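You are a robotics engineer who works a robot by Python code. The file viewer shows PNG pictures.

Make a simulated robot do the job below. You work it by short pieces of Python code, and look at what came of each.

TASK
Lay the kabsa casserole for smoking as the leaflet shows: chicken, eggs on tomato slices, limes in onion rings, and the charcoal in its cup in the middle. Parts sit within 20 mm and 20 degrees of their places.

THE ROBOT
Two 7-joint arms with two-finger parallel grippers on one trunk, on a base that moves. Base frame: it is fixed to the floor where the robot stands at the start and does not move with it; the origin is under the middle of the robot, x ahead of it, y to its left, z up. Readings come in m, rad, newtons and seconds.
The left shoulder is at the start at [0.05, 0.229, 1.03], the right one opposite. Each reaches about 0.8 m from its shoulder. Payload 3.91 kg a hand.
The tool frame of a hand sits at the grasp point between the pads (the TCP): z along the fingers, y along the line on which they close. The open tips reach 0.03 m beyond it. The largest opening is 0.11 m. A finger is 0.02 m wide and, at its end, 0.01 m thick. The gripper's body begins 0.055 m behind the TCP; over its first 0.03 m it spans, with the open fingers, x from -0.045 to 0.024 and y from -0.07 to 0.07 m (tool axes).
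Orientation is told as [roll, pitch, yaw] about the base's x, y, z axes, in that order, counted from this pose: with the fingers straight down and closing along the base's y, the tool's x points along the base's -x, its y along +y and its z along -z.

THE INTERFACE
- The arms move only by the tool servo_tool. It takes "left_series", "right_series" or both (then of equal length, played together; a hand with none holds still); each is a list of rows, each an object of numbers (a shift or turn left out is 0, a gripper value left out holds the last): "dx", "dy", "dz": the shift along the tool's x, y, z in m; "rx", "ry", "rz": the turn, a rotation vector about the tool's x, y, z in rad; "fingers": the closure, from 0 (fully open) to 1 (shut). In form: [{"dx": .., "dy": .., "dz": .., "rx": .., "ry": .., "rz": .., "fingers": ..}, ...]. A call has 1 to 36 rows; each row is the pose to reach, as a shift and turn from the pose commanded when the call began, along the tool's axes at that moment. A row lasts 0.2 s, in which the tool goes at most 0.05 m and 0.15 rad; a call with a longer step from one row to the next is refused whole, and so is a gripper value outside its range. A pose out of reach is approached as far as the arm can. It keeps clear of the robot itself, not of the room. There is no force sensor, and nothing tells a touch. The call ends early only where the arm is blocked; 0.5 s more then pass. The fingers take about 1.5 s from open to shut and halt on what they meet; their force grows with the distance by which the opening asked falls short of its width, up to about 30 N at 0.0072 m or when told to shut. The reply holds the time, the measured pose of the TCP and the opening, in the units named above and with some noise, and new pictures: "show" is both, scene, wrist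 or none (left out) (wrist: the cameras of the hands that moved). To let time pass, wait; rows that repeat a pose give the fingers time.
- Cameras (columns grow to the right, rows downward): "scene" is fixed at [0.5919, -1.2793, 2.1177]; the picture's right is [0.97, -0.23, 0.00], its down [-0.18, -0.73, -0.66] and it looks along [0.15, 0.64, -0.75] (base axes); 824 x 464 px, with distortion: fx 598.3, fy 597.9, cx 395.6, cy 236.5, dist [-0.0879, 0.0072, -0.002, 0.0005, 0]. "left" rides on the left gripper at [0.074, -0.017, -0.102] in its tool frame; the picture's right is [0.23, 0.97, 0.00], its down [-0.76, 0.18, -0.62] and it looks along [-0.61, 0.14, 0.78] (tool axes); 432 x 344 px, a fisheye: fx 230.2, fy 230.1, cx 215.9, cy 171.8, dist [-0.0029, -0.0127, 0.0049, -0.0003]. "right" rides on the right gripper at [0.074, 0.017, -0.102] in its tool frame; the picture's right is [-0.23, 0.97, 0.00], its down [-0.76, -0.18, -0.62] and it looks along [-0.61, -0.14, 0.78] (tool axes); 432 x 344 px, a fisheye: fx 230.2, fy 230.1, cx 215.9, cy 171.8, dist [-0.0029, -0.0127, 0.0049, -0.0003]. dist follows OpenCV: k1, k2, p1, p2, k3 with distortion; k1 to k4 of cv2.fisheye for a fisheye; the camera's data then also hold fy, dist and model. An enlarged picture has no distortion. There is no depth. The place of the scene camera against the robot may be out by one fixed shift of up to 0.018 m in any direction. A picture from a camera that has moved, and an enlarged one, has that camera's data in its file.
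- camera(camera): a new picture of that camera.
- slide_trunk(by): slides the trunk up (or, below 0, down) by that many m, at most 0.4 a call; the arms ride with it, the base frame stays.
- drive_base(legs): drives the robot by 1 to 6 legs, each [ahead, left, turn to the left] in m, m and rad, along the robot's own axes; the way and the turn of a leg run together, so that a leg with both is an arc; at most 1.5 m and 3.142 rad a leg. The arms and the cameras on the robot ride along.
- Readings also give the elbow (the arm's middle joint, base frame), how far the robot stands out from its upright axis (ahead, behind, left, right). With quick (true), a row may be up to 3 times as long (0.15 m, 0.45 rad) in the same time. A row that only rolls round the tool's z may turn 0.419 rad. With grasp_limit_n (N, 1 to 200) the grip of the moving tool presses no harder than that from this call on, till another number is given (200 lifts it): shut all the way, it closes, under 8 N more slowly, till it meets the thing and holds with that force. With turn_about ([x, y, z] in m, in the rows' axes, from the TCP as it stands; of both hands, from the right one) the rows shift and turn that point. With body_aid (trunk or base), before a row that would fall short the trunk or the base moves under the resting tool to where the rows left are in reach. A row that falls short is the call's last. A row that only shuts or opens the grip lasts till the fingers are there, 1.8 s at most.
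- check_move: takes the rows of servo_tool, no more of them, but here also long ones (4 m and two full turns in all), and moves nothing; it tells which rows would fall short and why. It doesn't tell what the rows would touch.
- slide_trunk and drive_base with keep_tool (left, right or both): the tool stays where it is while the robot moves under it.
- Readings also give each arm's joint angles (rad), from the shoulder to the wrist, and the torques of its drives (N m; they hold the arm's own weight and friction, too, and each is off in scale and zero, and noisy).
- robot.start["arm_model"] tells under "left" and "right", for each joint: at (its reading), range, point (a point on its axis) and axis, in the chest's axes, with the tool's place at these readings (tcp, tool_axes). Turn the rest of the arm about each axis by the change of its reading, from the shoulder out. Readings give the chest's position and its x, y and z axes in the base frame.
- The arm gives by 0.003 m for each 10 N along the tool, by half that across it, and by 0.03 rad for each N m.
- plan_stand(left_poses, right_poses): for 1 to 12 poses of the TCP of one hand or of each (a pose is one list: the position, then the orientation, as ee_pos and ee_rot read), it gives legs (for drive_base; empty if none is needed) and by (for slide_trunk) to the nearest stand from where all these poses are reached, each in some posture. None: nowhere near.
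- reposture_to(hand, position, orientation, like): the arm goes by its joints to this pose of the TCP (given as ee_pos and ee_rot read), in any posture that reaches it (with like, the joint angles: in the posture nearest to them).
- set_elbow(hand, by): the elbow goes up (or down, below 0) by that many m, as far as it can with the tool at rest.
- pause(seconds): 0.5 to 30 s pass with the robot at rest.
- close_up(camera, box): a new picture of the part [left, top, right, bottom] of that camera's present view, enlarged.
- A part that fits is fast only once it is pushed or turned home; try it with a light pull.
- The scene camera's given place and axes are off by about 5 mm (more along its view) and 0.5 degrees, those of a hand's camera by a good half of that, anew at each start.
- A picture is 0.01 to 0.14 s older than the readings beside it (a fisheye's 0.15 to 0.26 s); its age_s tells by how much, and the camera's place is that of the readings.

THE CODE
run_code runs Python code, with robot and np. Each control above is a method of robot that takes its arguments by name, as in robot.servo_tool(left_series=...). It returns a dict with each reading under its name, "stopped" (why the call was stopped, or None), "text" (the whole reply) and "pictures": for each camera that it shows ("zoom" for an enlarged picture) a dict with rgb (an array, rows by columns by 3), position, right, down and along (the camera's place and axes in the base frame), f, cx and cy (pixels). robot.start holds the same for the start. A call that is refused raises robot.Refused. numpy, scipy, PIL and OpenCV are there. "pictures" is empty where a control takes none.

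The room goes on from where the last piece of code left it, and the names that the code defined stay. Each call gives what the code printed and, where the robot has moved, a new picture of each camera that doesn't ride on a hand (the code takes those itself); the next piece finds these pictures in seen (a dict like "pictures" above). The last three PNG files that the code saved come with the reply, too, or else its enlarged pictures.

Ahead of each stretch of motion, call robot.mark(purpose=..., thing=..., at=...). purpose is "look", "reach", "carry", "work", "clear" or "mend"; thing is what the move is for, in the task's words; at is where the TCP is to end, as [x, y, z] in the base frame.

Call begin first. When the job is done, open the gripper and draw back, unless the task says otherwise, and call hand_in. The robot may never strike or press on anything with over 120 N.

Request:
begin()

```text
The code runs in /workdir/runs/start0.
clock: 0.0
left_ee_pos: [0.5333, 0.1194, 0.9739]
left_ee_rot: [-0.001, 0.0, 0.002]
left_width: 0.1101
left_joint angles: [1.569, 0.351, -1.108, 1.276, 1.426, -2.011, 0.894]
left_joint torques: [15.43, 0.23, 4.59, 0.31, 0.02, 0.21, -0.15]
left_elbow: [0.3478, 0.3196, 1.0356]
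right_ee_pos: [0.3557, -0.2166, 1.0228]
right_ee_rot: [-0.002, -0.001, 0.001]
right_width: 0.1099
right_joint angles: [1.772, 0.911, -1.162, 2.026, -1.18, 2.011, -1.911]
right_joint torques: [10.67, -1.47, 4.4, -0.98, 0.06, 0.13, -0.07]
right_elbow: [0.2504, -0.4635, 1.078]
trunk travel left (down, up): [-0.25, 0.253]
robot x, y, heading: [0.0014, -0.0012, -0.002]
stands out: [0.582, 0.295, 0.392, 0.531]
chest position: [0.0014, -0.0001, 1.0312]
chest axes: [[1.0, 0.0, 0.0], [0.0, 1.0, 0.0], [0.0, 0.0, 1.0]]
at 0 s; pictures: scene
```

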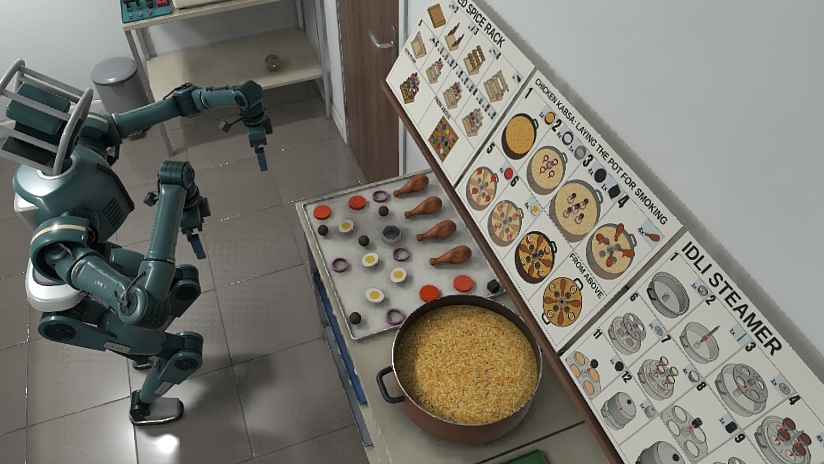

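```python
import os, json
print(os.getcwd())
print(robot.start.keys())
print({k:v for k,v in robot.start.items() if k not in ('pictures',)})
from PIL import Image
def save(p,name):
    Image.fromarray(p['rgb']).save(name)
r=robot.close_up(camera='scene',box=[450,60,690,350])
z1=r['pictures']['zoom']; print({k:v for k,v in z1.items() if k!='rgb'}, z1['rgb'].shape); save(z1,'leaf.png')
r=robot.close_up(camera='scene',box=[290,160,520,350])
z2=r['pictures']['zoom']; save(z2,'tray.png')
r=robot.close_up(camera='scene',box=[365,280,565,464])
z3=r['pictures']['zoom']; save(z3,'pot.png')
```

```text
/workdir/runs/start0
dict_keys(['stopped', 'text', 'clock', 'left_ee_pos', 'left_ee_rot', 'left_width', 'left_joint angles', 'left_joint torques', 'left_elbow', 'right_ee_pos', 'right_ee_rot', 'right_width', 'right_joint angles', 'right_joint torques', 'right_elbow', 'trunk travel left (down, up)', 'robot x, y, heading', 'stands out', 'chest position', 'chest axes', 'pictures', 'arm_model'])
{'stopped': None, 'text': 'clock: 0.0\nleft_ee_pos: [0.5333, 0.1194, 0.9739]\nleft_ee_rot: [-0.001, 0.0, 0.002]\nleft_width: 0.1101\nleft_joint angles: [1.569, 0.351, -1.108, 1.276, 1.426, -2.011, 0.894]\nleft_joint torques: [15.43, 0.23, 4.59, 0.31, 0.02, 0.21, -0.15]\nleft_elbow: [0.3478, 0.3196, 1.0356]\nright_ee_pos: [0.3557, -0.2166, 1.0228]\nright_ee_rot: [-0.002, -0.001, 0.001]\nright_width: 0.1099\nright_joint angles: [1.772, 0.911, -1.162, 2.026, -1.18, 2.011, -1.911]\nright_joint torques: [10.67, -1.47, 4.4, -0.98, 0.06, 0.13, -0.07]\nright_elbow: [0.2504, -0.4635, 1.078]\ntrunk travel left (down, up): [-0.25, 0.253]\nrobot x, y, heading: [0.0014, -0.0012, -0.002]\nstands out: [0.582, 0.295, 0.392, 0.531]\nchest position: [0.0014, -0.0001, 1.0312]\nchest axes: [[1.0, 0.0, 0.0], [0.0,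 1.0, 0.0], [0.0, 0.0, 1.0]]', 'clock': 0.0, 'left_ee_pos': [0.5333, 0.1194, 0.9739], 'left_ee_rot': [-0.001, 0.0, 0.002], 'left_width': 0.1101, 'left_joint angles': [1.569, 0.351, -1.108, 1.276, 1.426, -2.011, 0.894], 'left_joint torques': [15.43, 0.23, 4.59, 0.31, 0.02, 0.21, -0.15], 'left_elbow': [0.3478, 0.3196, 1.0356], 'right_ee_pos': [0.3557, -0.2166, 1.0228], 'right_ee_rot': [-0.002, -0.001, 0.001], 'right_width': 0.1099, 'right_joint angles': [1.772, 0.911, -1.162, 2.026, -1.18, 2.011, -1.911], 'right_joint torques': [10.67, -1.47, 4.4, -0.98, 0.06, 0.13, -0.07], 'right_elbow': [0.2504, -0.4635, 1.078], 'trunk travel left (down, up)': [-0.25, 0.253], 'robot x, y, heading': [0.0014, -0.0012, -0.002], 'stands out': [0.582, 0.295, 0.392, 0.531], 'chest position': [0.0014, -0.0001, 1.0312], 'chest axes': [[1.0, 0.0, 0.0], [0.0, 1.0, 0.0], [0.0, 0.0, 1.0]], 'arm_model': {'left': {'at': [1.56888, 0.35011, -1.10916, 1.27671, 1.42593, -2.0101, 0.89378], 'range': [[-1.15192, 2.96706], [-0.40143, 2.56563], [-2.56563, 2.56563], [0.03491, 2.51327], [-2.86234, 2.86234], [-2.00713, 2.00713], [-3.00197, 3.00197]], 'point': [[0.05, 0.1646, 0.0], [0.05, 0.229, 0.0], [0.1374, 0.2609, -0.0002], [0.3473, 0.3185, 0.0083], [0.418, 0.2623, 0.0465], [0.5337, 0.1184, 0.1333], [0.5337, 0.1184, 0.0783]], 'axis': [[0.0, -1.0, 0.0], [0.002, 0.0, 1.0], [-0.9393, -0.3431, 0.0019], [0.1511, -0.4184, -0.8956], [-0.5671, 0.7054, -0.4252], [-0.7794, -0.6265, 0.0], [0.0001, -0.0001, 1.0]], 'slides': [False, False, False, False, False, False, False], 'tcp': [0.5337, 0.1184, -0.0567], 'tool_axes': [[-1.0, -0.0001, 0.0001], [-0.0001, 1.0, 0.0001], [-0.0001, 0.0001, -1.0]]}, 'right': {'at': [1.77116, 0.91089, -1.16256, 2.0265, -1.18054, 2.00992, -1.91183], 'range': [[-1.15192, 2.96706], [-0.40143, 2.56563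], [-2.56563, 2.56563], [0.03491, 2.51327], [-2.86234, 2.86234], [-2.00713, 2.00713], [-3.00197, 3.00197]], 'point': [[0.05, -0.1646, 0.0], [0.05, -0.229, 0.0], [0.1059, -0.3025, 0.0113], [0.2489, -0.4627, 0.0485], [0.2943, -0.39, 0.0962], [0.356, -0.216, 0.1829], [0.356, -0.216, 0.1279]], 'axis': [[0.0, -1.0, 0.0], [0.199, 0.0, -0.98], [0.6008, -0.79, 0.122], [-0.49, -0.2434, 0.8371], [0.3027, 0.853, 0.4252], [-0.9424, 0.3344, 0.0001], [-0.0001, 0.0, -1.0]], 'slides': [False, False, False, False, False, False, False], 'tcp': [0.356, -0.216, -0.0071], 'tool_axes': [[-1.0, 0.0, 0.0001], [0.0, 1.0, 0.0], [-0.0001, 0.0, -1.0]]}}}
{'position': array([ 0.5919, -1.2793,  2.1177]), 'right': array([ 0.9725, -0.2329,  0.    ]), 'down': array([-0.1757, -0.7337, -0.6564]), 'along': array([ 0.1529,  0.6384, -0.7544]), 'f': 922.8, 'cx': 136.4, 'cy': 279.5, 'age_s': 0.072} (460, 824, 3)
at 0 s; pictures: leaf.png, tray.png, pot.png
```

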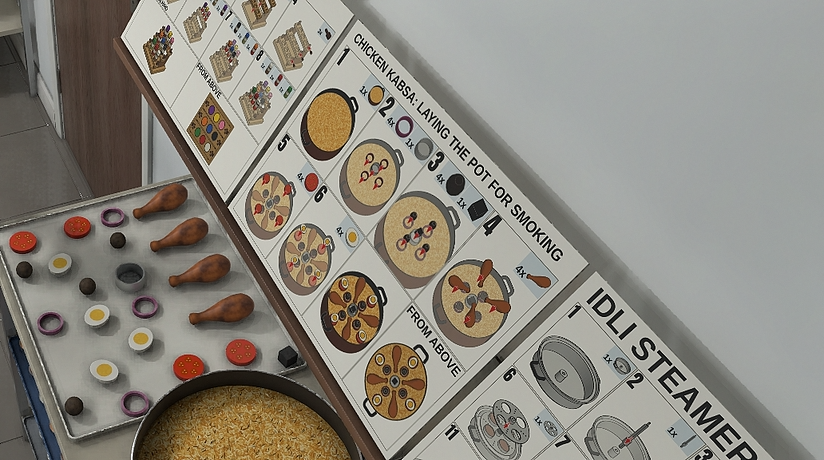

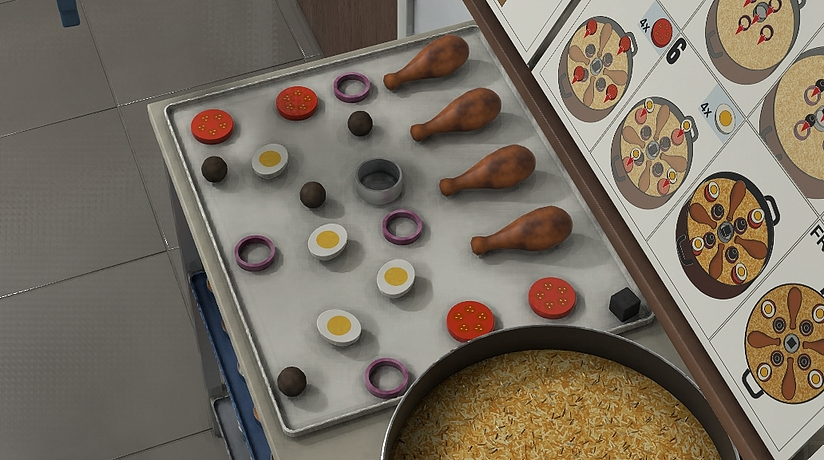

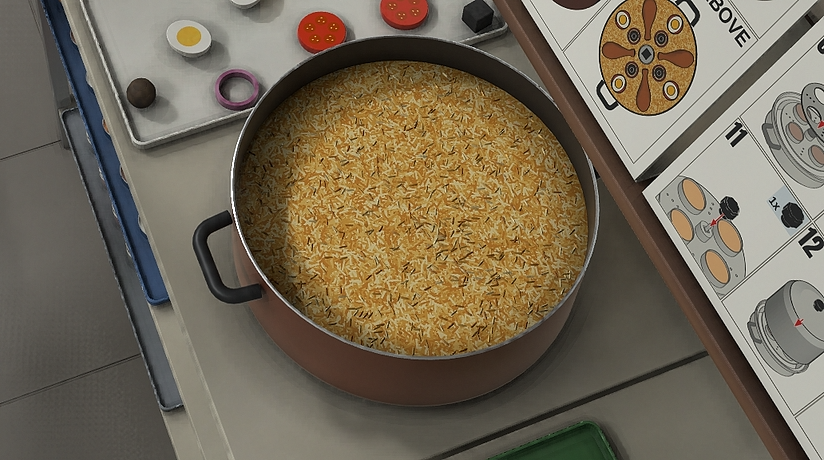

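```python
r=robot.close_up(camera='scene',box=[520,255,610,335])
za=r['pictures']['zoom']; save(za,'a.png'); print(za['rgb'].shape, za['f'])
r=robot.close_up(camera='scene',box=[495,90,640,240])
zb=r['pictures']['zoom']; save(zb,'b.png'); print(zb['f'])
r=robot.close_up(camera='scene',box=[455,150,590,290])
zc=r['pictures']['zoom']; save(zc,'c.png');print(zc['f'])
```

```text
(460, 824, 3) 3374.2
1799.3
1943.3
at 0 s; pictures: a.png, b.png, c.png
```

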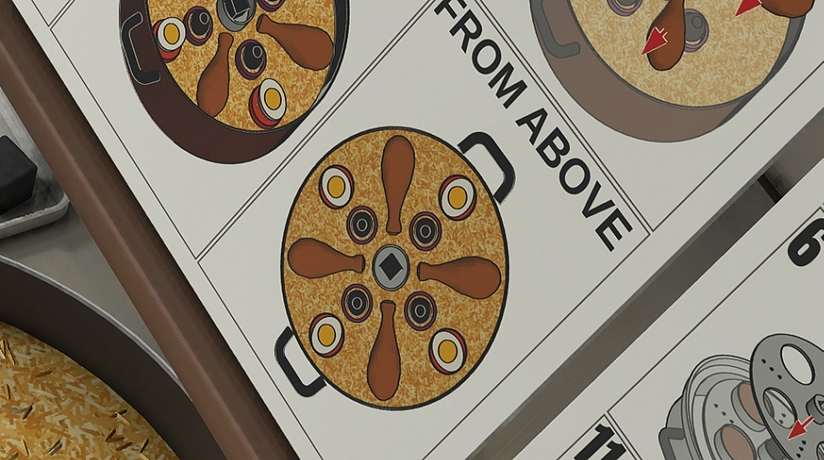

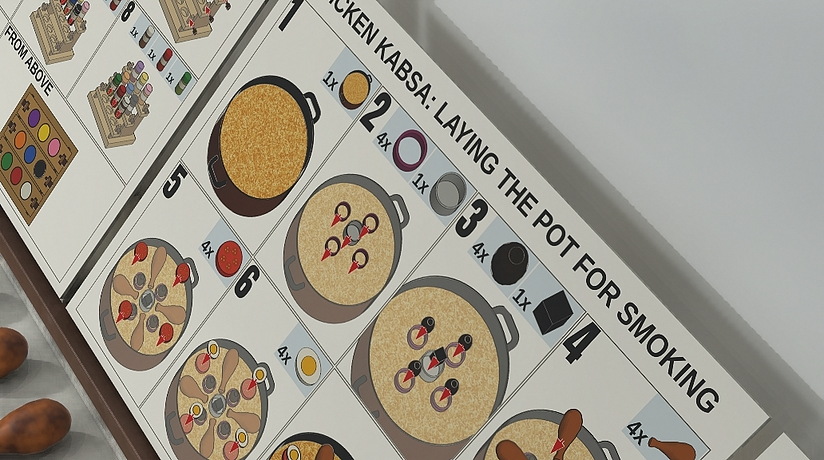

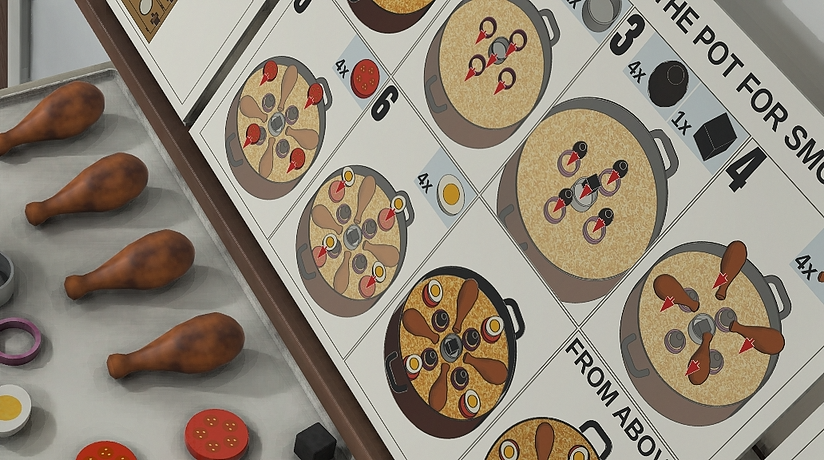

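```python
import cv2
sc=robot.start['pictures']['scene']
print({k:v for k,v in sc.items() if k!='rgb'})
r=robot.close_up(camera='scene',box=[515,240,635,360])
zd=r['pictures']['zoom']; print({k:v for k,v in zd.items() if k!='rgb'}); save(zd,'d.png')
r=robot.close_up(camera='scene',box=[440,55,700,360])
ze=r['pictures']['zoom']; print({k:v for k,v in ze.items() if k!='rgb'}); 
im=Image.fromarray(ze['rgb']).resize((1648,920),Image.LANCZOS); im.save('e.png')
```

```text
{'position': array([ 0.5919, -1.2793,  2.1177]), 'right': array([ 0.9725, -0.2329,  0.    ]), 'down': array([-0.1757, -0.7337, -0.6564]), 'along': array([ 0.1529,  0.6384, -0.7544]), 'f': 598.3, 'cx': 395.6, 'cy': 236.5, 'fy': 597.9, 'dist': array([-0.0879,  0.0072, -0.002 ,  0.0005,  0.    ]), 'model': 'radial', 'age_s': 0.072}
{'position': array([ 0.5919, -1.2793,  2.1177]), 'right': array([ 0.9725, -0.2329,  0.    ]), 'down': array([-0.1757, -0.7337, -0.6564]), 'along': array([ 0.1529,  0.6384, -0.7544]), 'f': 2244.5, 'cx': -270.5, 'cy': -13.5, 'age_s': 0.072}
{'position': array([ 0.5919, -1.2793,  2.1177]), 'right': array([ 0.9725, -0.2329,  0.    ]), 'down': array([-0.1757, -0.7337, -0.6564]), 'along': array([ 0.1529,  0.6384, -0.7544]), 'f': 875.7, 'cx': 150.1, 'cy': 273.2, 'age_s': 0.072}
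at 0 s; pictures: d.png, e.png
```

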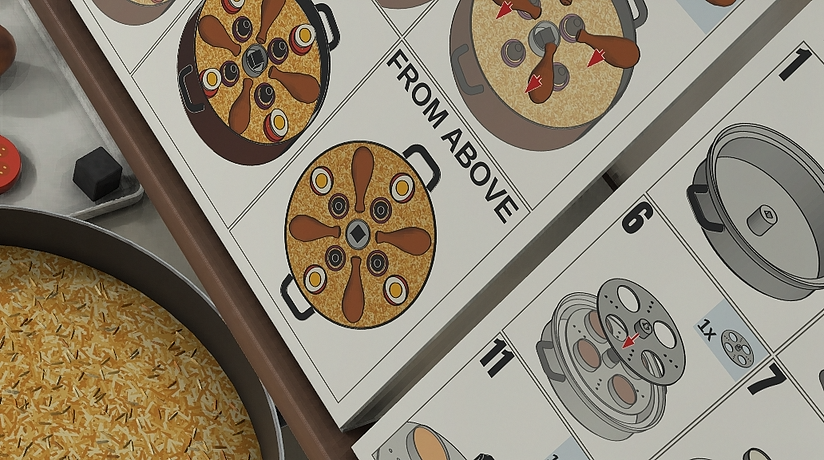

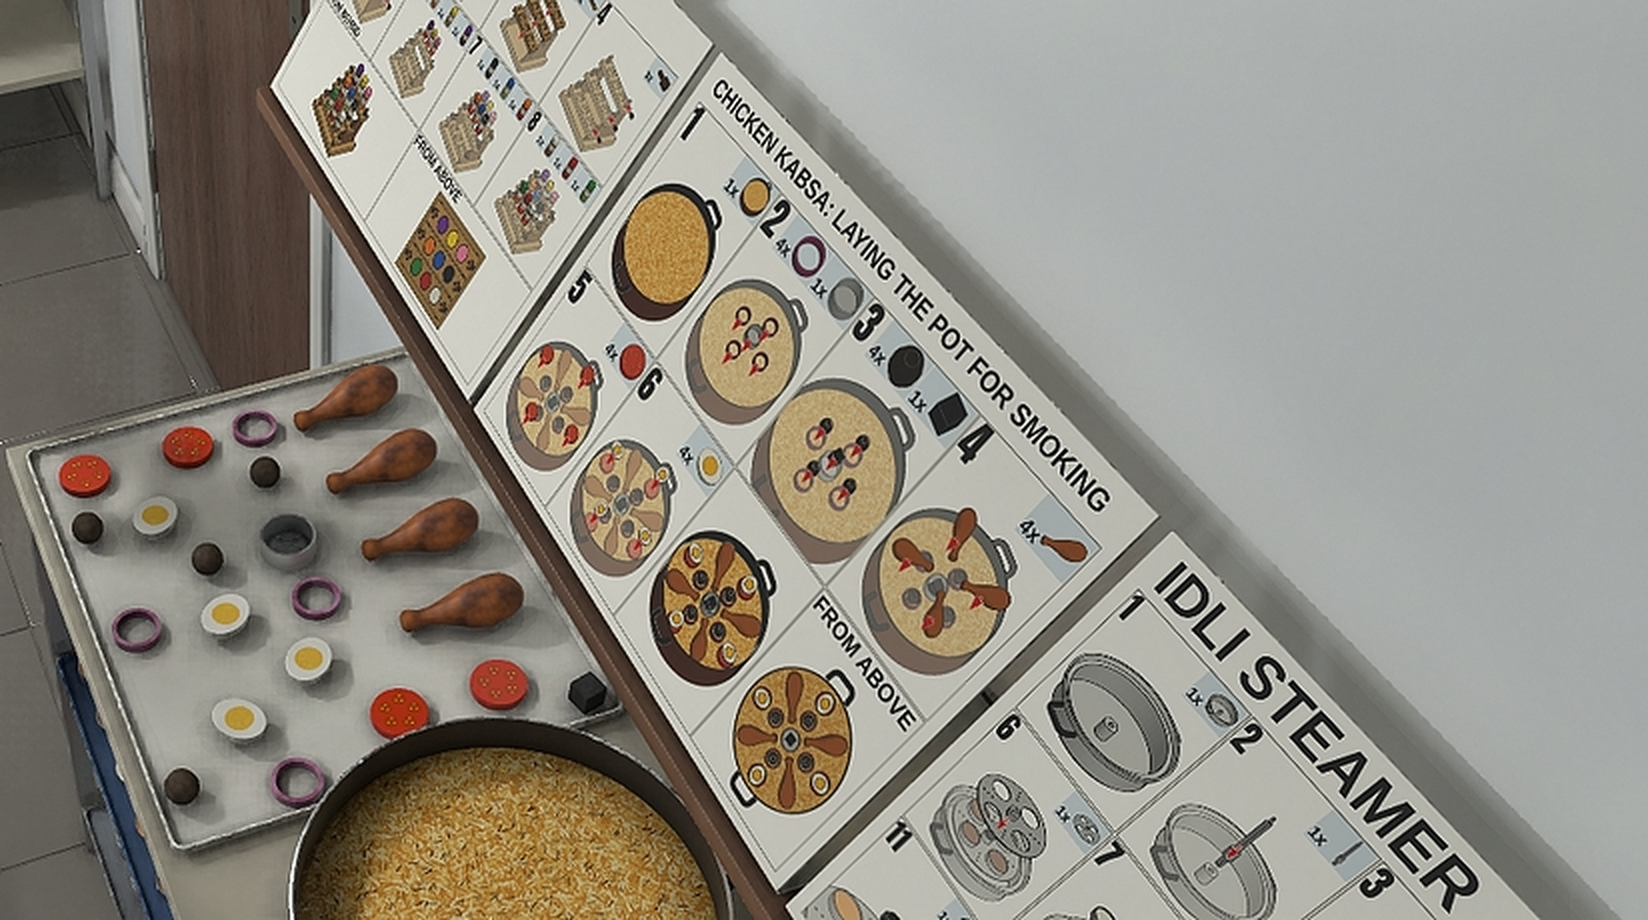

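```python
def ray(p,u,v):
    if p.get('model')=='radial':
        K=np.array([[p['f'],0,p['cx']],[0,p['fy'],p['cy']],[0,0,1]])
        q=cv2.undistortPointsIter(np.array([[[u,v]]],float),K,p['dist'],None,None,(3,100,1e-9))[0,0]
    elif p.get('model') is not None and 'fish' in p['model']:
        K=np.array([[p['f'],0,p['cx']],[0,p['fy'],p['cy']],[0,0,1]])
        q=cv2.fisheye.undistortPoints(np.array([[[u,v]]],float),K,np.array(p['dist'],float))[0,0]
    else:
        q=np.array([(u-p['cx'])/p['f'],(v-p['cy'])/p['f']])
    d=q[0]*p['right']+q[1]*p['down']+p['along']
    return d/np.linalg.norm(d)
def proj(p,X):
    X=np.atleast_2d(np.array(X,float))-p['position']
    c=np.stack([X@p['right'],X@p['down'],X@p['along']],1)
    if p.get('model')=='radial':
        K=np.array([[p['f'],0,p['cx']],[0,p['fy'],p['cy']],[0,0,1]])
        return cv2.projectPoints(c.reshape(-1,1,3),np.zeros(3),np.zeros(3),K,p['dist'])[0].reshape(-1,2)
    elif p.get('model') is not None and 'fish' in p['model']:
        rr=np.hypot(c[:,0],c[:,1]); th=np.arctan2(rr,c[:,2]); k=p['dist']
        td=th*(1+k[0]*th**2+k[1]*th**4+k[2]*th**6+k[3]*th**8)
        s=td/np.maximum(rr,1e-12)
        return np.stack([p['f']*c[:,0]*s+p['cx'],p['fy']*c[:,1]*s+p['cy']],1)
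    return np.stack([p['f']*c[:,0]/c[:,2]+p['cx'],p['f']*c[:,1]/c[:,2]+p['cy']],1)
def onz(p,u,v,z):
    d=ray(p,u,v); return p['position']+d*(z-p['position'][2])/d[2]
def nrm(v): return np.array(v,float)/np.linalg.norm(v)
C=[ray(ze,(u+.5)/2-.5,(v+.5)/2-.5) for u,v in [(721,53),(1159,517),(781,889),(474,405)]]
ex=nrm(np.cross(np.cross(C[0],C[1]),np.cross(C[3],C[2])))
ey=nrm(np.cross(np.cross(C[0],C[3]),np.cross(C[1],C[2])))
print(ex,ey,ex@ey)
if ex[1]>0: ex=-ex
if ey[2]>0: ey=-ey
nn=nrm(np.cross(ex,ey)); ey=np.cross(nn,ex)
O=sc['position']+C[0]*1.6
PP=[sc['position']+c*((O-sc['position'])@nn)/(c@nn) for c in C]
print([((p-O)@ex,(p-O)@ey) for p in PP],PP)
def warp(p,O,ex,ey,x0,x1,y0,y1,s):
    xs=np.arange(x0,x1,1/s); ys=np.arange(y0,y1,1/s)
    X,Y=np.meshgrid(xs,ys)
    P=O+X.reshape(-1,1)*ex+Y.reshape(-1,1)*ey
    uv=proj(p,P).astype(np.float32)
    return cv2.remap(p['rgb'],uv[:,0].reshape(X.shape),uv[:,1].reshape(X.shape),cv2.INTER_CUBIC)
W=(PP[2]-O)@ex; H=(PP[2]-O)@ey
# composite of the sharp enlargements
out=None
for z in [ze,zb,zc,zd,za]:
    w=warp(z,O,ex,ey,0,W,0,H,1500/W)
    out=w if out is None else np.where((warp({**z,'rgb':np.full_like(z['rgb'],255)},O,ex,ey,0,W,0,H,1500/W)>254),w,out)
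Image.fromarray(out).save('leafrect.png')
w=warp(za,O,ex,ey,W*.72,W,H*.55,H,900/(W*.28)); Image.fromarray(w).save('above.png'); print(w.shape)
```

```text
[-1.27535485e-01  9.91834005e-01 -7.99021526e-05] [-0.50882459 -0.0790279  -0.85723516] -0.01342087332637154
[(np.float64(2.202491316693744e-16), np.float64(-1.757684899783913e-16)), (np.float64(0.5721886735620171), np.float64(-1.5042980131636647e-16)), (np.float64(0.5775697362720992), np.float64(0.40091117316529085)), (np.float64(0.005381062710082124), np.float64(0.4009111731652908))] [array([ 1.2458034 , -0.09488593,  1.26354917]), array([ 1.31877776, -0.66240211,  1.26359489]), array([ 1.11476592, -0.69408813,  0.91988878]), array([ 1.04179156, -0.12657195,  0.91984306])]
(1005, 900, 3)
at 0 s; pictures: leafrect.png, above.png
```

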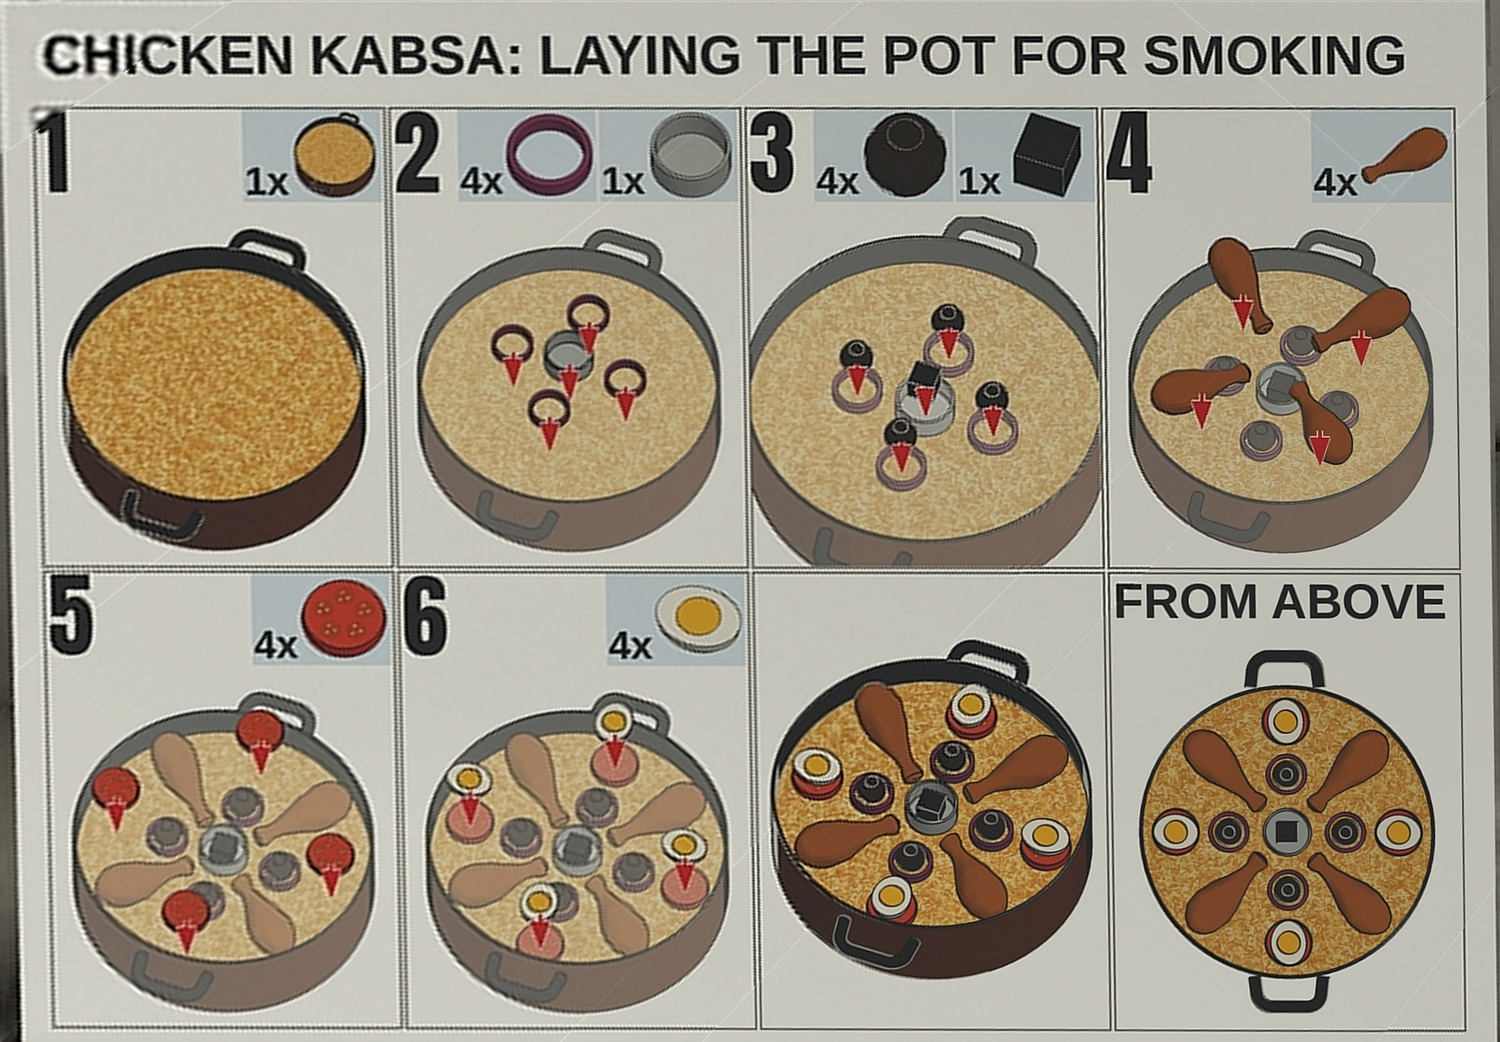

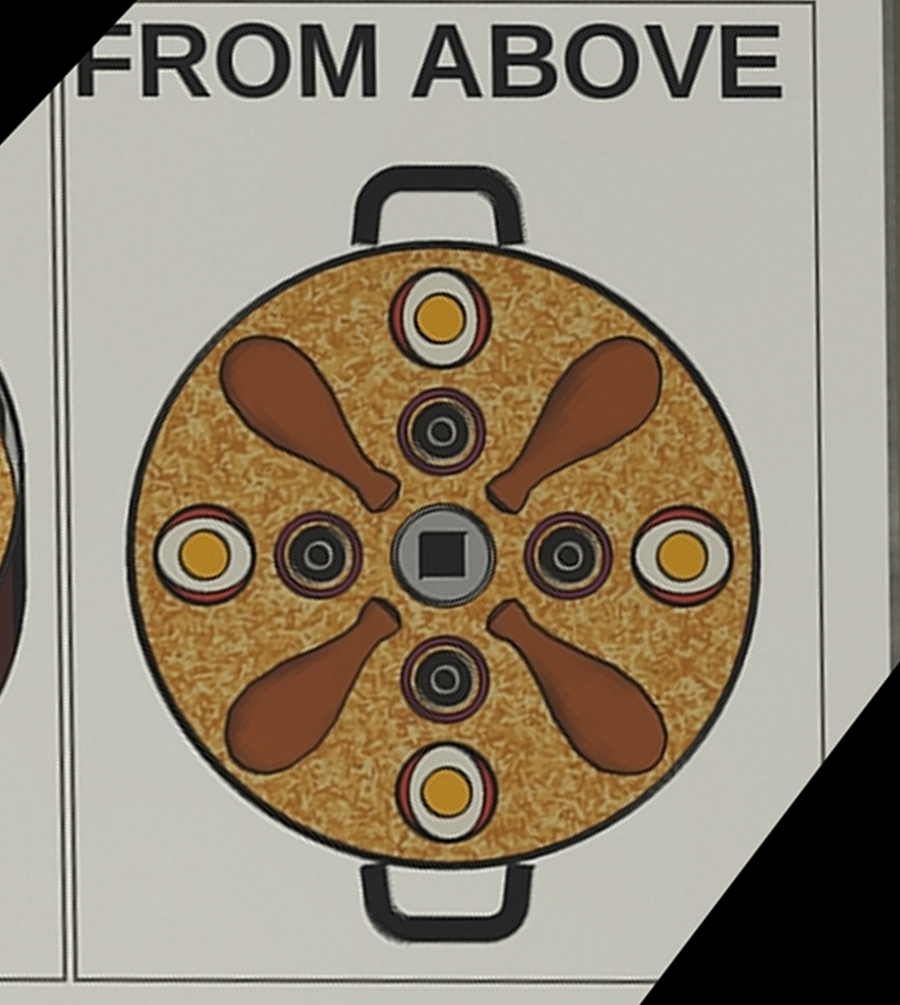

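```python
L0=robot.camera(camera='left')['pictures']['left']; R0=robot.camera(camera='right')['pictures']['right']
print({k:v for k,v in L0.items() if k!='rgb'})
print({k:v for k,v in R0.items() if k!='rgb'})
def big(p,name,s=3):
    Image.fromarray(p['rgb']).resize((p['rgb'].shape[1]*s,p['rgb'].shape[0]*s),Image.LANCZOS).save(name)
big(L0,'L0.png'); big(R0,'R0.png')
```

```text
{'position': array([0.4591, 0.1013, 1.0758]), 'right': array([-2.258e-01,  9.742e-01,  9.000e-04]), 'down': array([0.7617, 0.1759, 0.6235]), 'along': array([ 0.6073,  0.1415, -0.7818]), 'f': 230.2, 'cx': 215.9, 'cy': 171.8, 'fy': 230.1, 'dist': array([-0.0029, -0.0127,  0.0049, -0.0003]), 'model': 'fisheye', 'age_s': 0.208}
{'position': array([ 0.2836, -0.1988,  1.1242]), 'right': array([ 2.275e-01,  9.737e-01, -1.000e-04]), 'down': array([ 0.7613, -0.1778,  0.6236]), 'along': array([ 0.6072, -0.142 , -0.7817]), 'f': 230.2, 'cx': 215.9, 'cy': 171.8, 'fy': 230.1, 'dist': array([-0.0029, -0.0127,  0.0049, -0.0003]), 'model': 'fisheye', 'age_s': 0.199}
at 0 s; pictures: L0.png, R0.png
```

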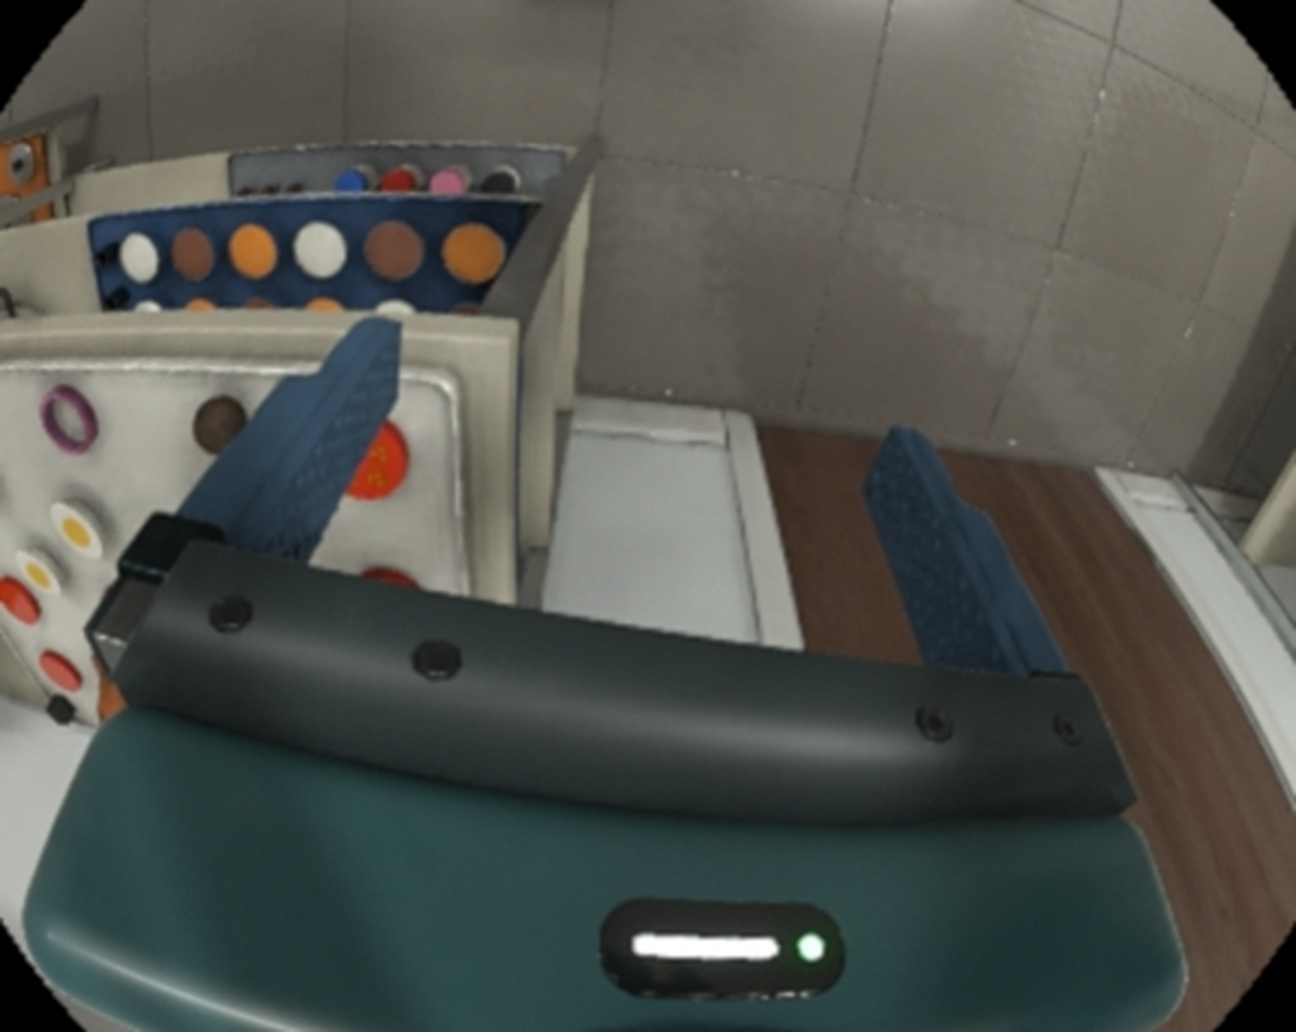

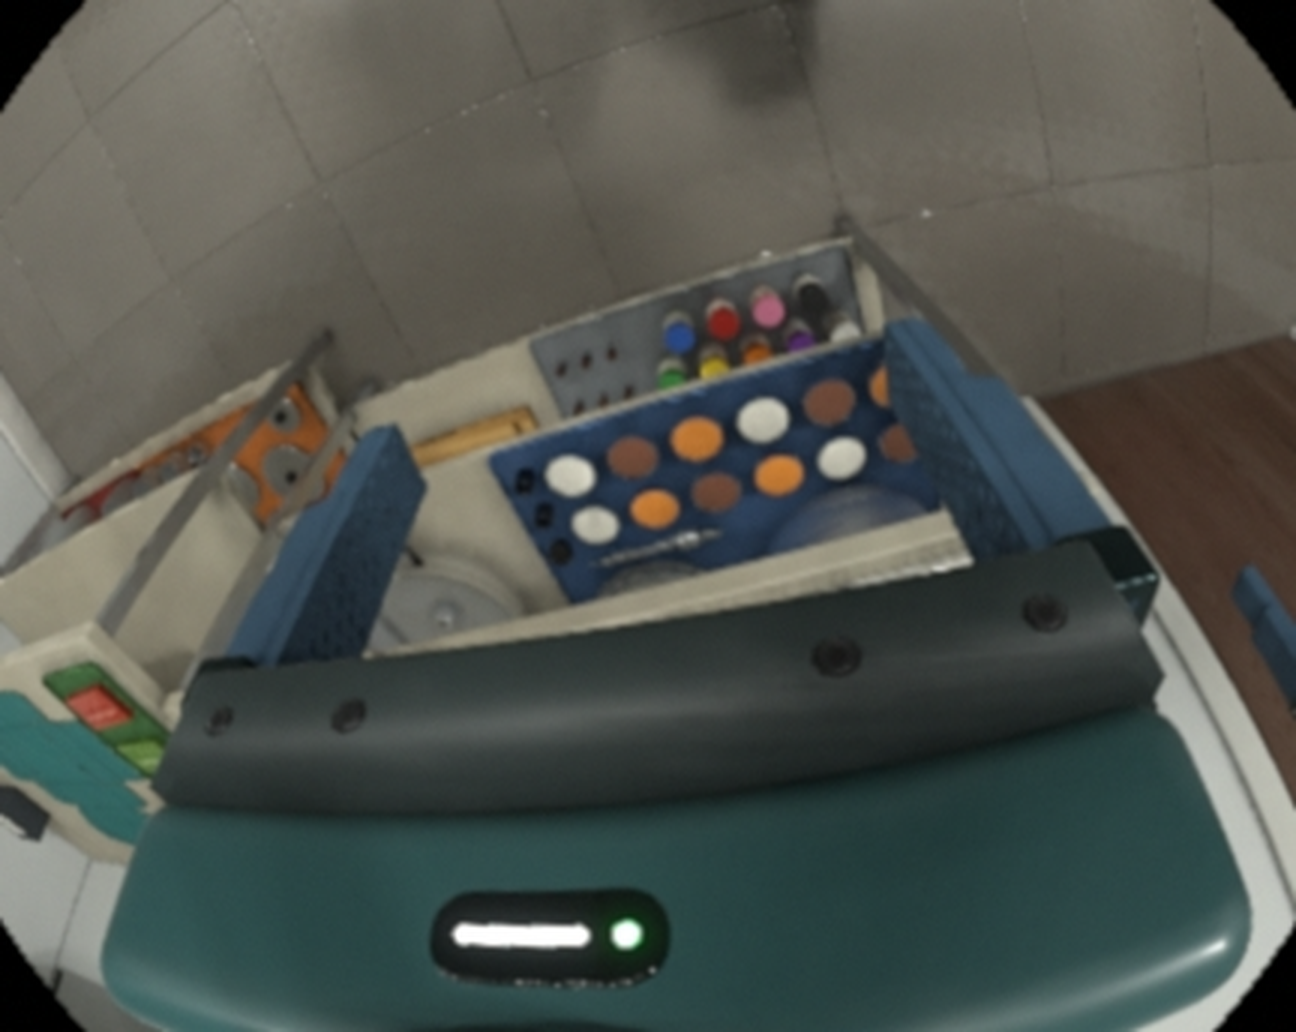

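```python
def tri(obs):
    A=np.zeros((3,3)); b=np.zeros(3)
    for p,u,v in obs:
        d=ray(p,u,v); M=np.eye(3)-np.outer(d,d); A+=M; b+=M@p['position']
    X=np.linalg.solve(A,b)
    res=[np.linalg.norm(np.cross(X-p['position'],ray(p,u,v))) for p,u,v in obs]
    return X,res
def u3(u,v,s=3): return (u+.5)/s-.5,(v+.5)/s-.5
for n,a,b in [('ring',(69,419),(255,253)),('lime',(220,424),(214,169)),('egg',(76,531),(327,240)),('egg',(38,572),(396,276)),('tom',(18,600),(470,319)),('tom',(61,670),(552,296)),('coal',(61,709),(625,303)),('tom',(376,460),(212,124)),('corner',(518,321),(148,104))]:
    X,res=tri([(L0,*u3(*a)),(z2,*b)]); print(n,X.round(4),np.round(res,4))
r=robot.close_up(camera='scene',box=[295,185,415,265]); t1=r['pictures']['zoom']; save(t1,'t1.png')
r=robot.close_up(camera='scene',box=[380,165,510,275]); t2=r['pictures']['zoom']; save(t2,'t2.png')
r=robot.close_up(camera='scene',box=[325,245,505,340]); t3=r['pictures']['zoom']; save(t3,'t3.png')
```

```text
ring [ 0.6856 -0.219   0.7873] [0.0029 0.0029]
lime [ 0.6598 -0.0853  0.7985] [0.0043 0.0043]
egg [ 0.7699 -0.2309  0.802 ] [0.0026 0.0026]
egg [ 0.8341 -0.3028  0.8014] [0.0002 0.0002]
tom [ 0.902  -0.3744  0.7905] [0.001 0.001]
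tom [ 1.0018 -0.3653  0.7896] [0.0018 0.0018]
coal [ 1.0765 -0.3999  0.7972] [0.0024 0.0024]
tom [0.671  0.0029 0.7881] [0.0061 0.0061]
corner [0.5923 0.0688 0.7721] [0.0012 0.0012]
at 0 s; pictures: t1.png, t2.png, t3.png
```

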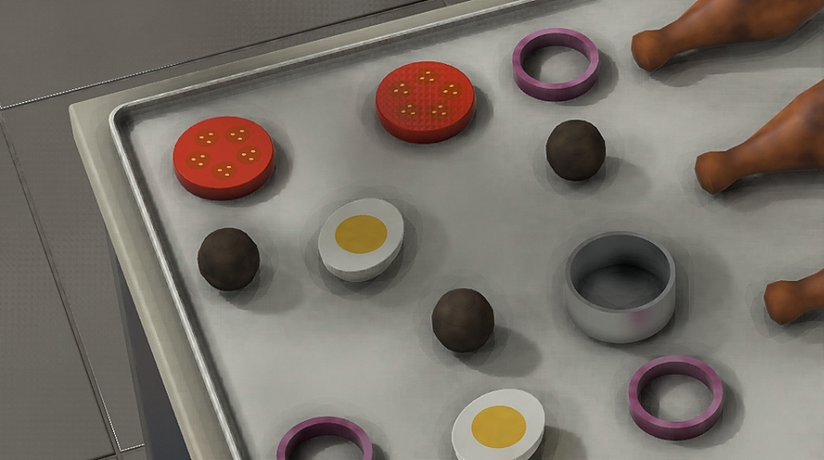

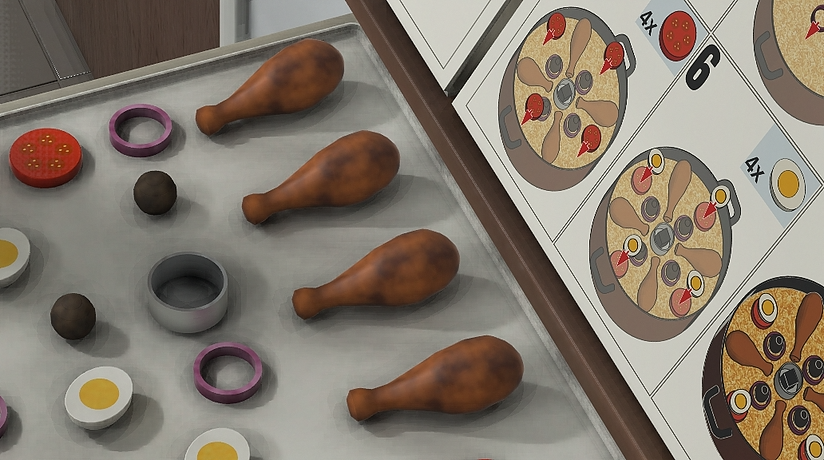

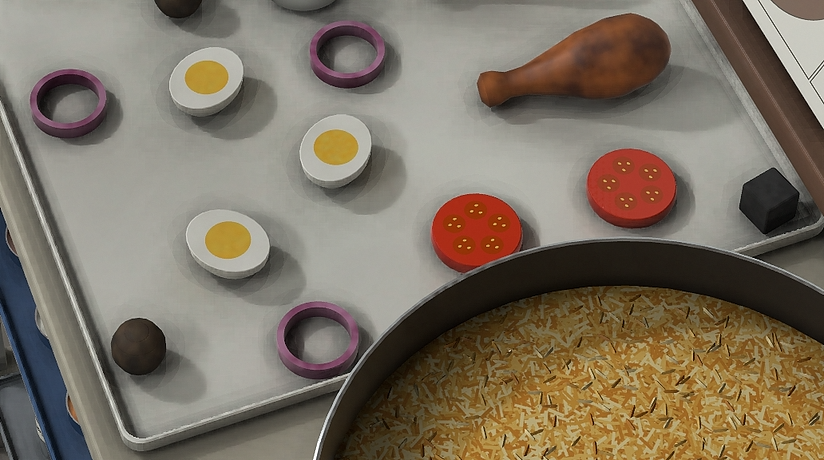

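```python
def topview(pics,z,x0,x1,y0,y1,s=2000,grid=0.05,name=None):
    # picture: up = +x, left = +y
    xs=np.arange(x1,x0,-1/s); ys=np.arange(y1,y0,-1/s)
    Y,X=np.meshgrid(ys,xs)
    P=np.stack([X.ravel(),Y.ravel(),np.full(X.size,z)],1)
    out=np.zeros(X.shape+(3,),np.uint8)
    for p in pics:
        uv=proj(p,P).astype(np.float32); U=uv[:,0].reshape(X.shape); V=uv[:,1].reshape(X.shape)
        w=cv2.remap(p['rgb'],U,V,cv2.INTER_CUBIC)
        m=(U>1)&(V>1)&(U<p['rgb'].shape[1]-2)&(V<p['rgb'].shape[0]-2)
        out[m]=w[m]
    if grid:
        o2=out.copy()
        for gx in np.arange(np.ceil(x0/grid)*grid,x1,grid):
            r_=int(round((x1-gx)*s)); cv2.line(o2,(0,r_),(out.shape[1],r_),(0,255,255),1); cv2.putText(out,'%.2f'%gx,(2,r_-2),0,0.45,(255,255,0),1);cv2.putText(o2,'%.2f'%gx,(2,r_-2),0,0.45,(255,255,0),1)
        for gy in np.arange(np.ceil(y0/grid)*grid,y1,grid):
            c_=int(round((y1-gy)*s)); cv2.line(o2,(c_,0),(c_,out.shape[0]),(0,255,255),1); cv2.putText(out,'%.2f'%gy,(c_+2,12),0,0.45,(255,255,0),1);cv2.putText(o2,'%.2f'%gy,(c_+2,12),0,0.45,(255,255,0),1)
        out=cv2.addWeighted(out,0.7,o2,0.3,0)
    if name: Image.fromarray(out).save(name)
    return out
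topview([z2,t3,t2,t1],0.79,0.55,1.2,-0.55,0.2,s=1800,name='top.png')
Image.fromarray(z3['rgb']).resize((1648,920),Image.LANCZOS).save('pot2.png')
```

```text
at 0 s; pictures: top.png, pot2.png
```

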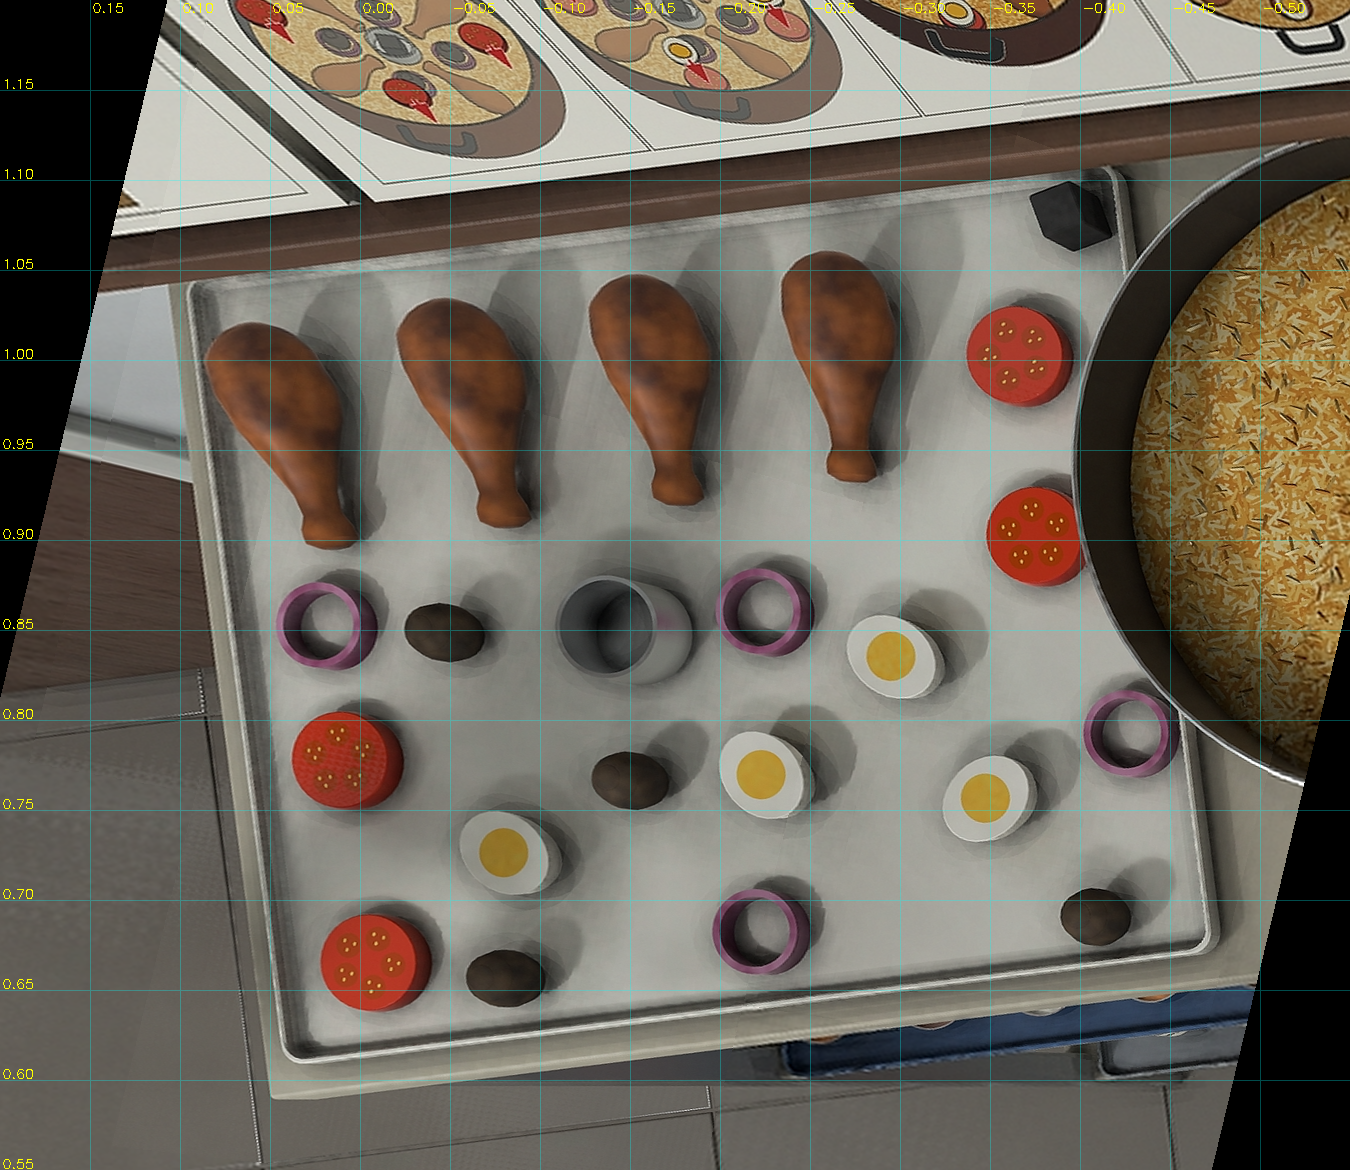

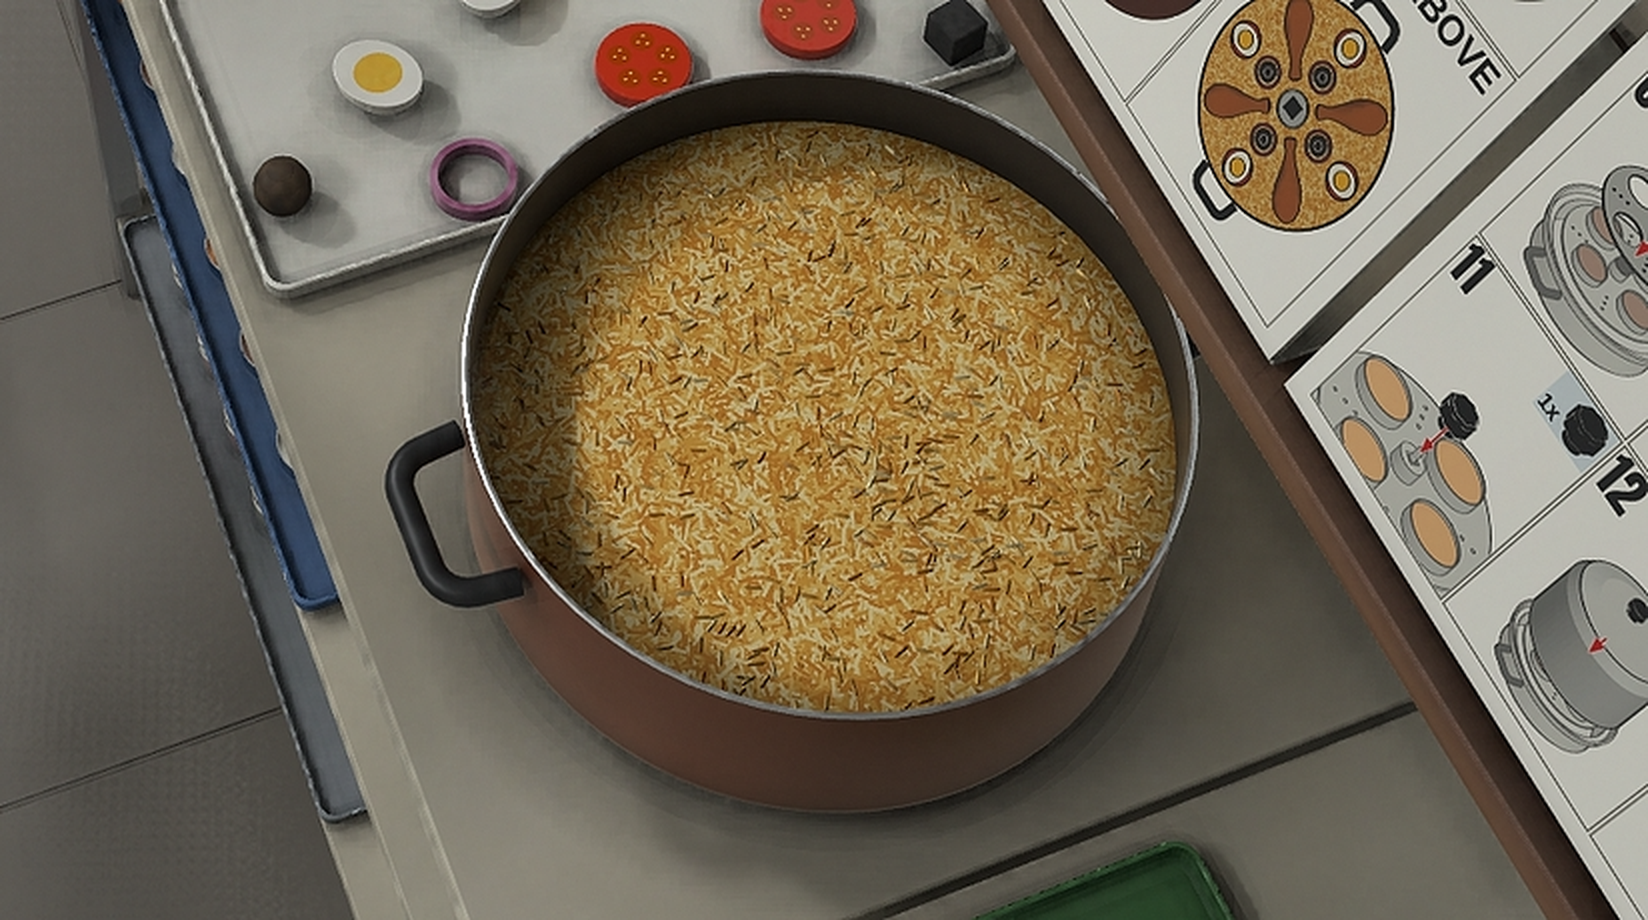

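```python
from scipy.optimize import least_squares
rim=[(466,380),(480,280),(530,188),(600,128),(700,82),(790,71),(900,84),(1000,122),(1194,400),(1172,530),(1100,632),(1000,691),(850,717),(700,687),(600,627),(520,540)]
base=[(520,650),(600,730),(700,787),(850,812),(1000,770),(1100,685)]
rice=[(790,121),(700,133),(600,178),(900,137),(1000,182),(1100,270),(1160,370),(1175,460)]
def f(x):
    cx,cy,R,zr,zi=x; o=[]
    for pts,z,RR in [(rim,zr,R),(base,0.775,R+0.001),(rice,zi,R-0.0015)]:
        for u,v in pts:
            P=onz(z3,*u3(u,v,2),z); o.append(np.hypot(P[0]-cx,P[1]-cy)-RR)
    return o
s=least_squares(f,[0.9,-0.6,0.17,0.9,0.86]); print(s.x,np.round(s.fun,4))
for uv in [(452,437),(510,582),(398,480),(440,585)]:
    print(onz(z3,*u3(*uv,2),s.x[3]-0.02).round(4))
print('wall')
for uv in [(580,398),(750,415),(1100,468),(900,432)]:
    print(onz(L0,*u3(*uv),0).round(3))
print(onz(R0,*u3(1030,397),0),onz(R0,*u3(1290,335),0))
# leaflet plane for several distances
for k in [1.4,1.5,1.55,1.6,1.65,1.7]:
    print(k,[ (sc['position']+(p-sc['position'])*k/1.6).round(3) for p in PP])
```

```text
[ 0.9195885  -0.62940959  0.17451123  0.87878537  0.83365126] [-0.0006 -0.0005  0.0004 -0.0002  0.0011  0.0001 -0.0006 -0.0004  0.0003
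  0.0003  0.0011  0.0003  0.0001  0.0004 -0.0005 -0.0008  0.0005 -0.0005
  0.0004  0.0006 -0.0008 -0.001   0.0011  0.0009 -0.0001  0.0001 -0.0013
 -0.0017  0.0008  0.0006]
[ 0.7379 -0.6129  0.8588]
[ 0.7471 -0.6919  0.8588]
[ 0.7078 -0.6291  0.8588]
[ 0.7152 -0.6858  0.8588]
wall
[1.06  0.117 0.   ]
[1.025 0.421 0.   ]
[0.938 1.235 0.   ]
[0.987 0.716 0.   ]
[1.03026398 0.42484788 0.        ] [0.9634741  1.22951384 0.        ]
1.4 [array([ 1.164, -0.243,  1.37 ]), array([ 1.228, -0.74 ,  1.37 ]), array([ 1.049, -0.767,  1.07 ]), array([ 0.986, -0.271,  1.07 ])]
1.5 [array([ 1.205, -0.169,  1.317]), array([ 1.273, -0.701,  1.317]), array([ 1.082, -0.731,  0.995]), array([ 1.014, -0.199,  0.995])]
1.55 [array([ 1.225, -0.132,  1.29 ]), array([ 1.296, -0.682,  1.29 ]), array([ 1.098, -0.712,  0.957]), array([ 1.028, -0.163,  0.957])]
1.6 [array([ 1.246, -0.095,  1.264]), array([ 1.319, -0.662,  1.264]), array([ 1.115, -0.694,  0.92 ]), array([ 1.042, -0.127,  0.92 ])]
1.65 [array([ 1.266, -0.058,  1.237]), array([ 1.341, -0.643,  1.237]), array([ 1.131, -0.676,  0.882]), array([ 1.056, -0.091,  0.882])]
1.7 [array([ 1.287, -0.021,  1.21 ]), array([ 1.364, -0.624,  1.21 ]), array([ 1.147, -0.658,  0.845]), array([ 1.07 , -0.055,  0.845])]
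at 0 s; pictures: none, as the robot has not moved
```

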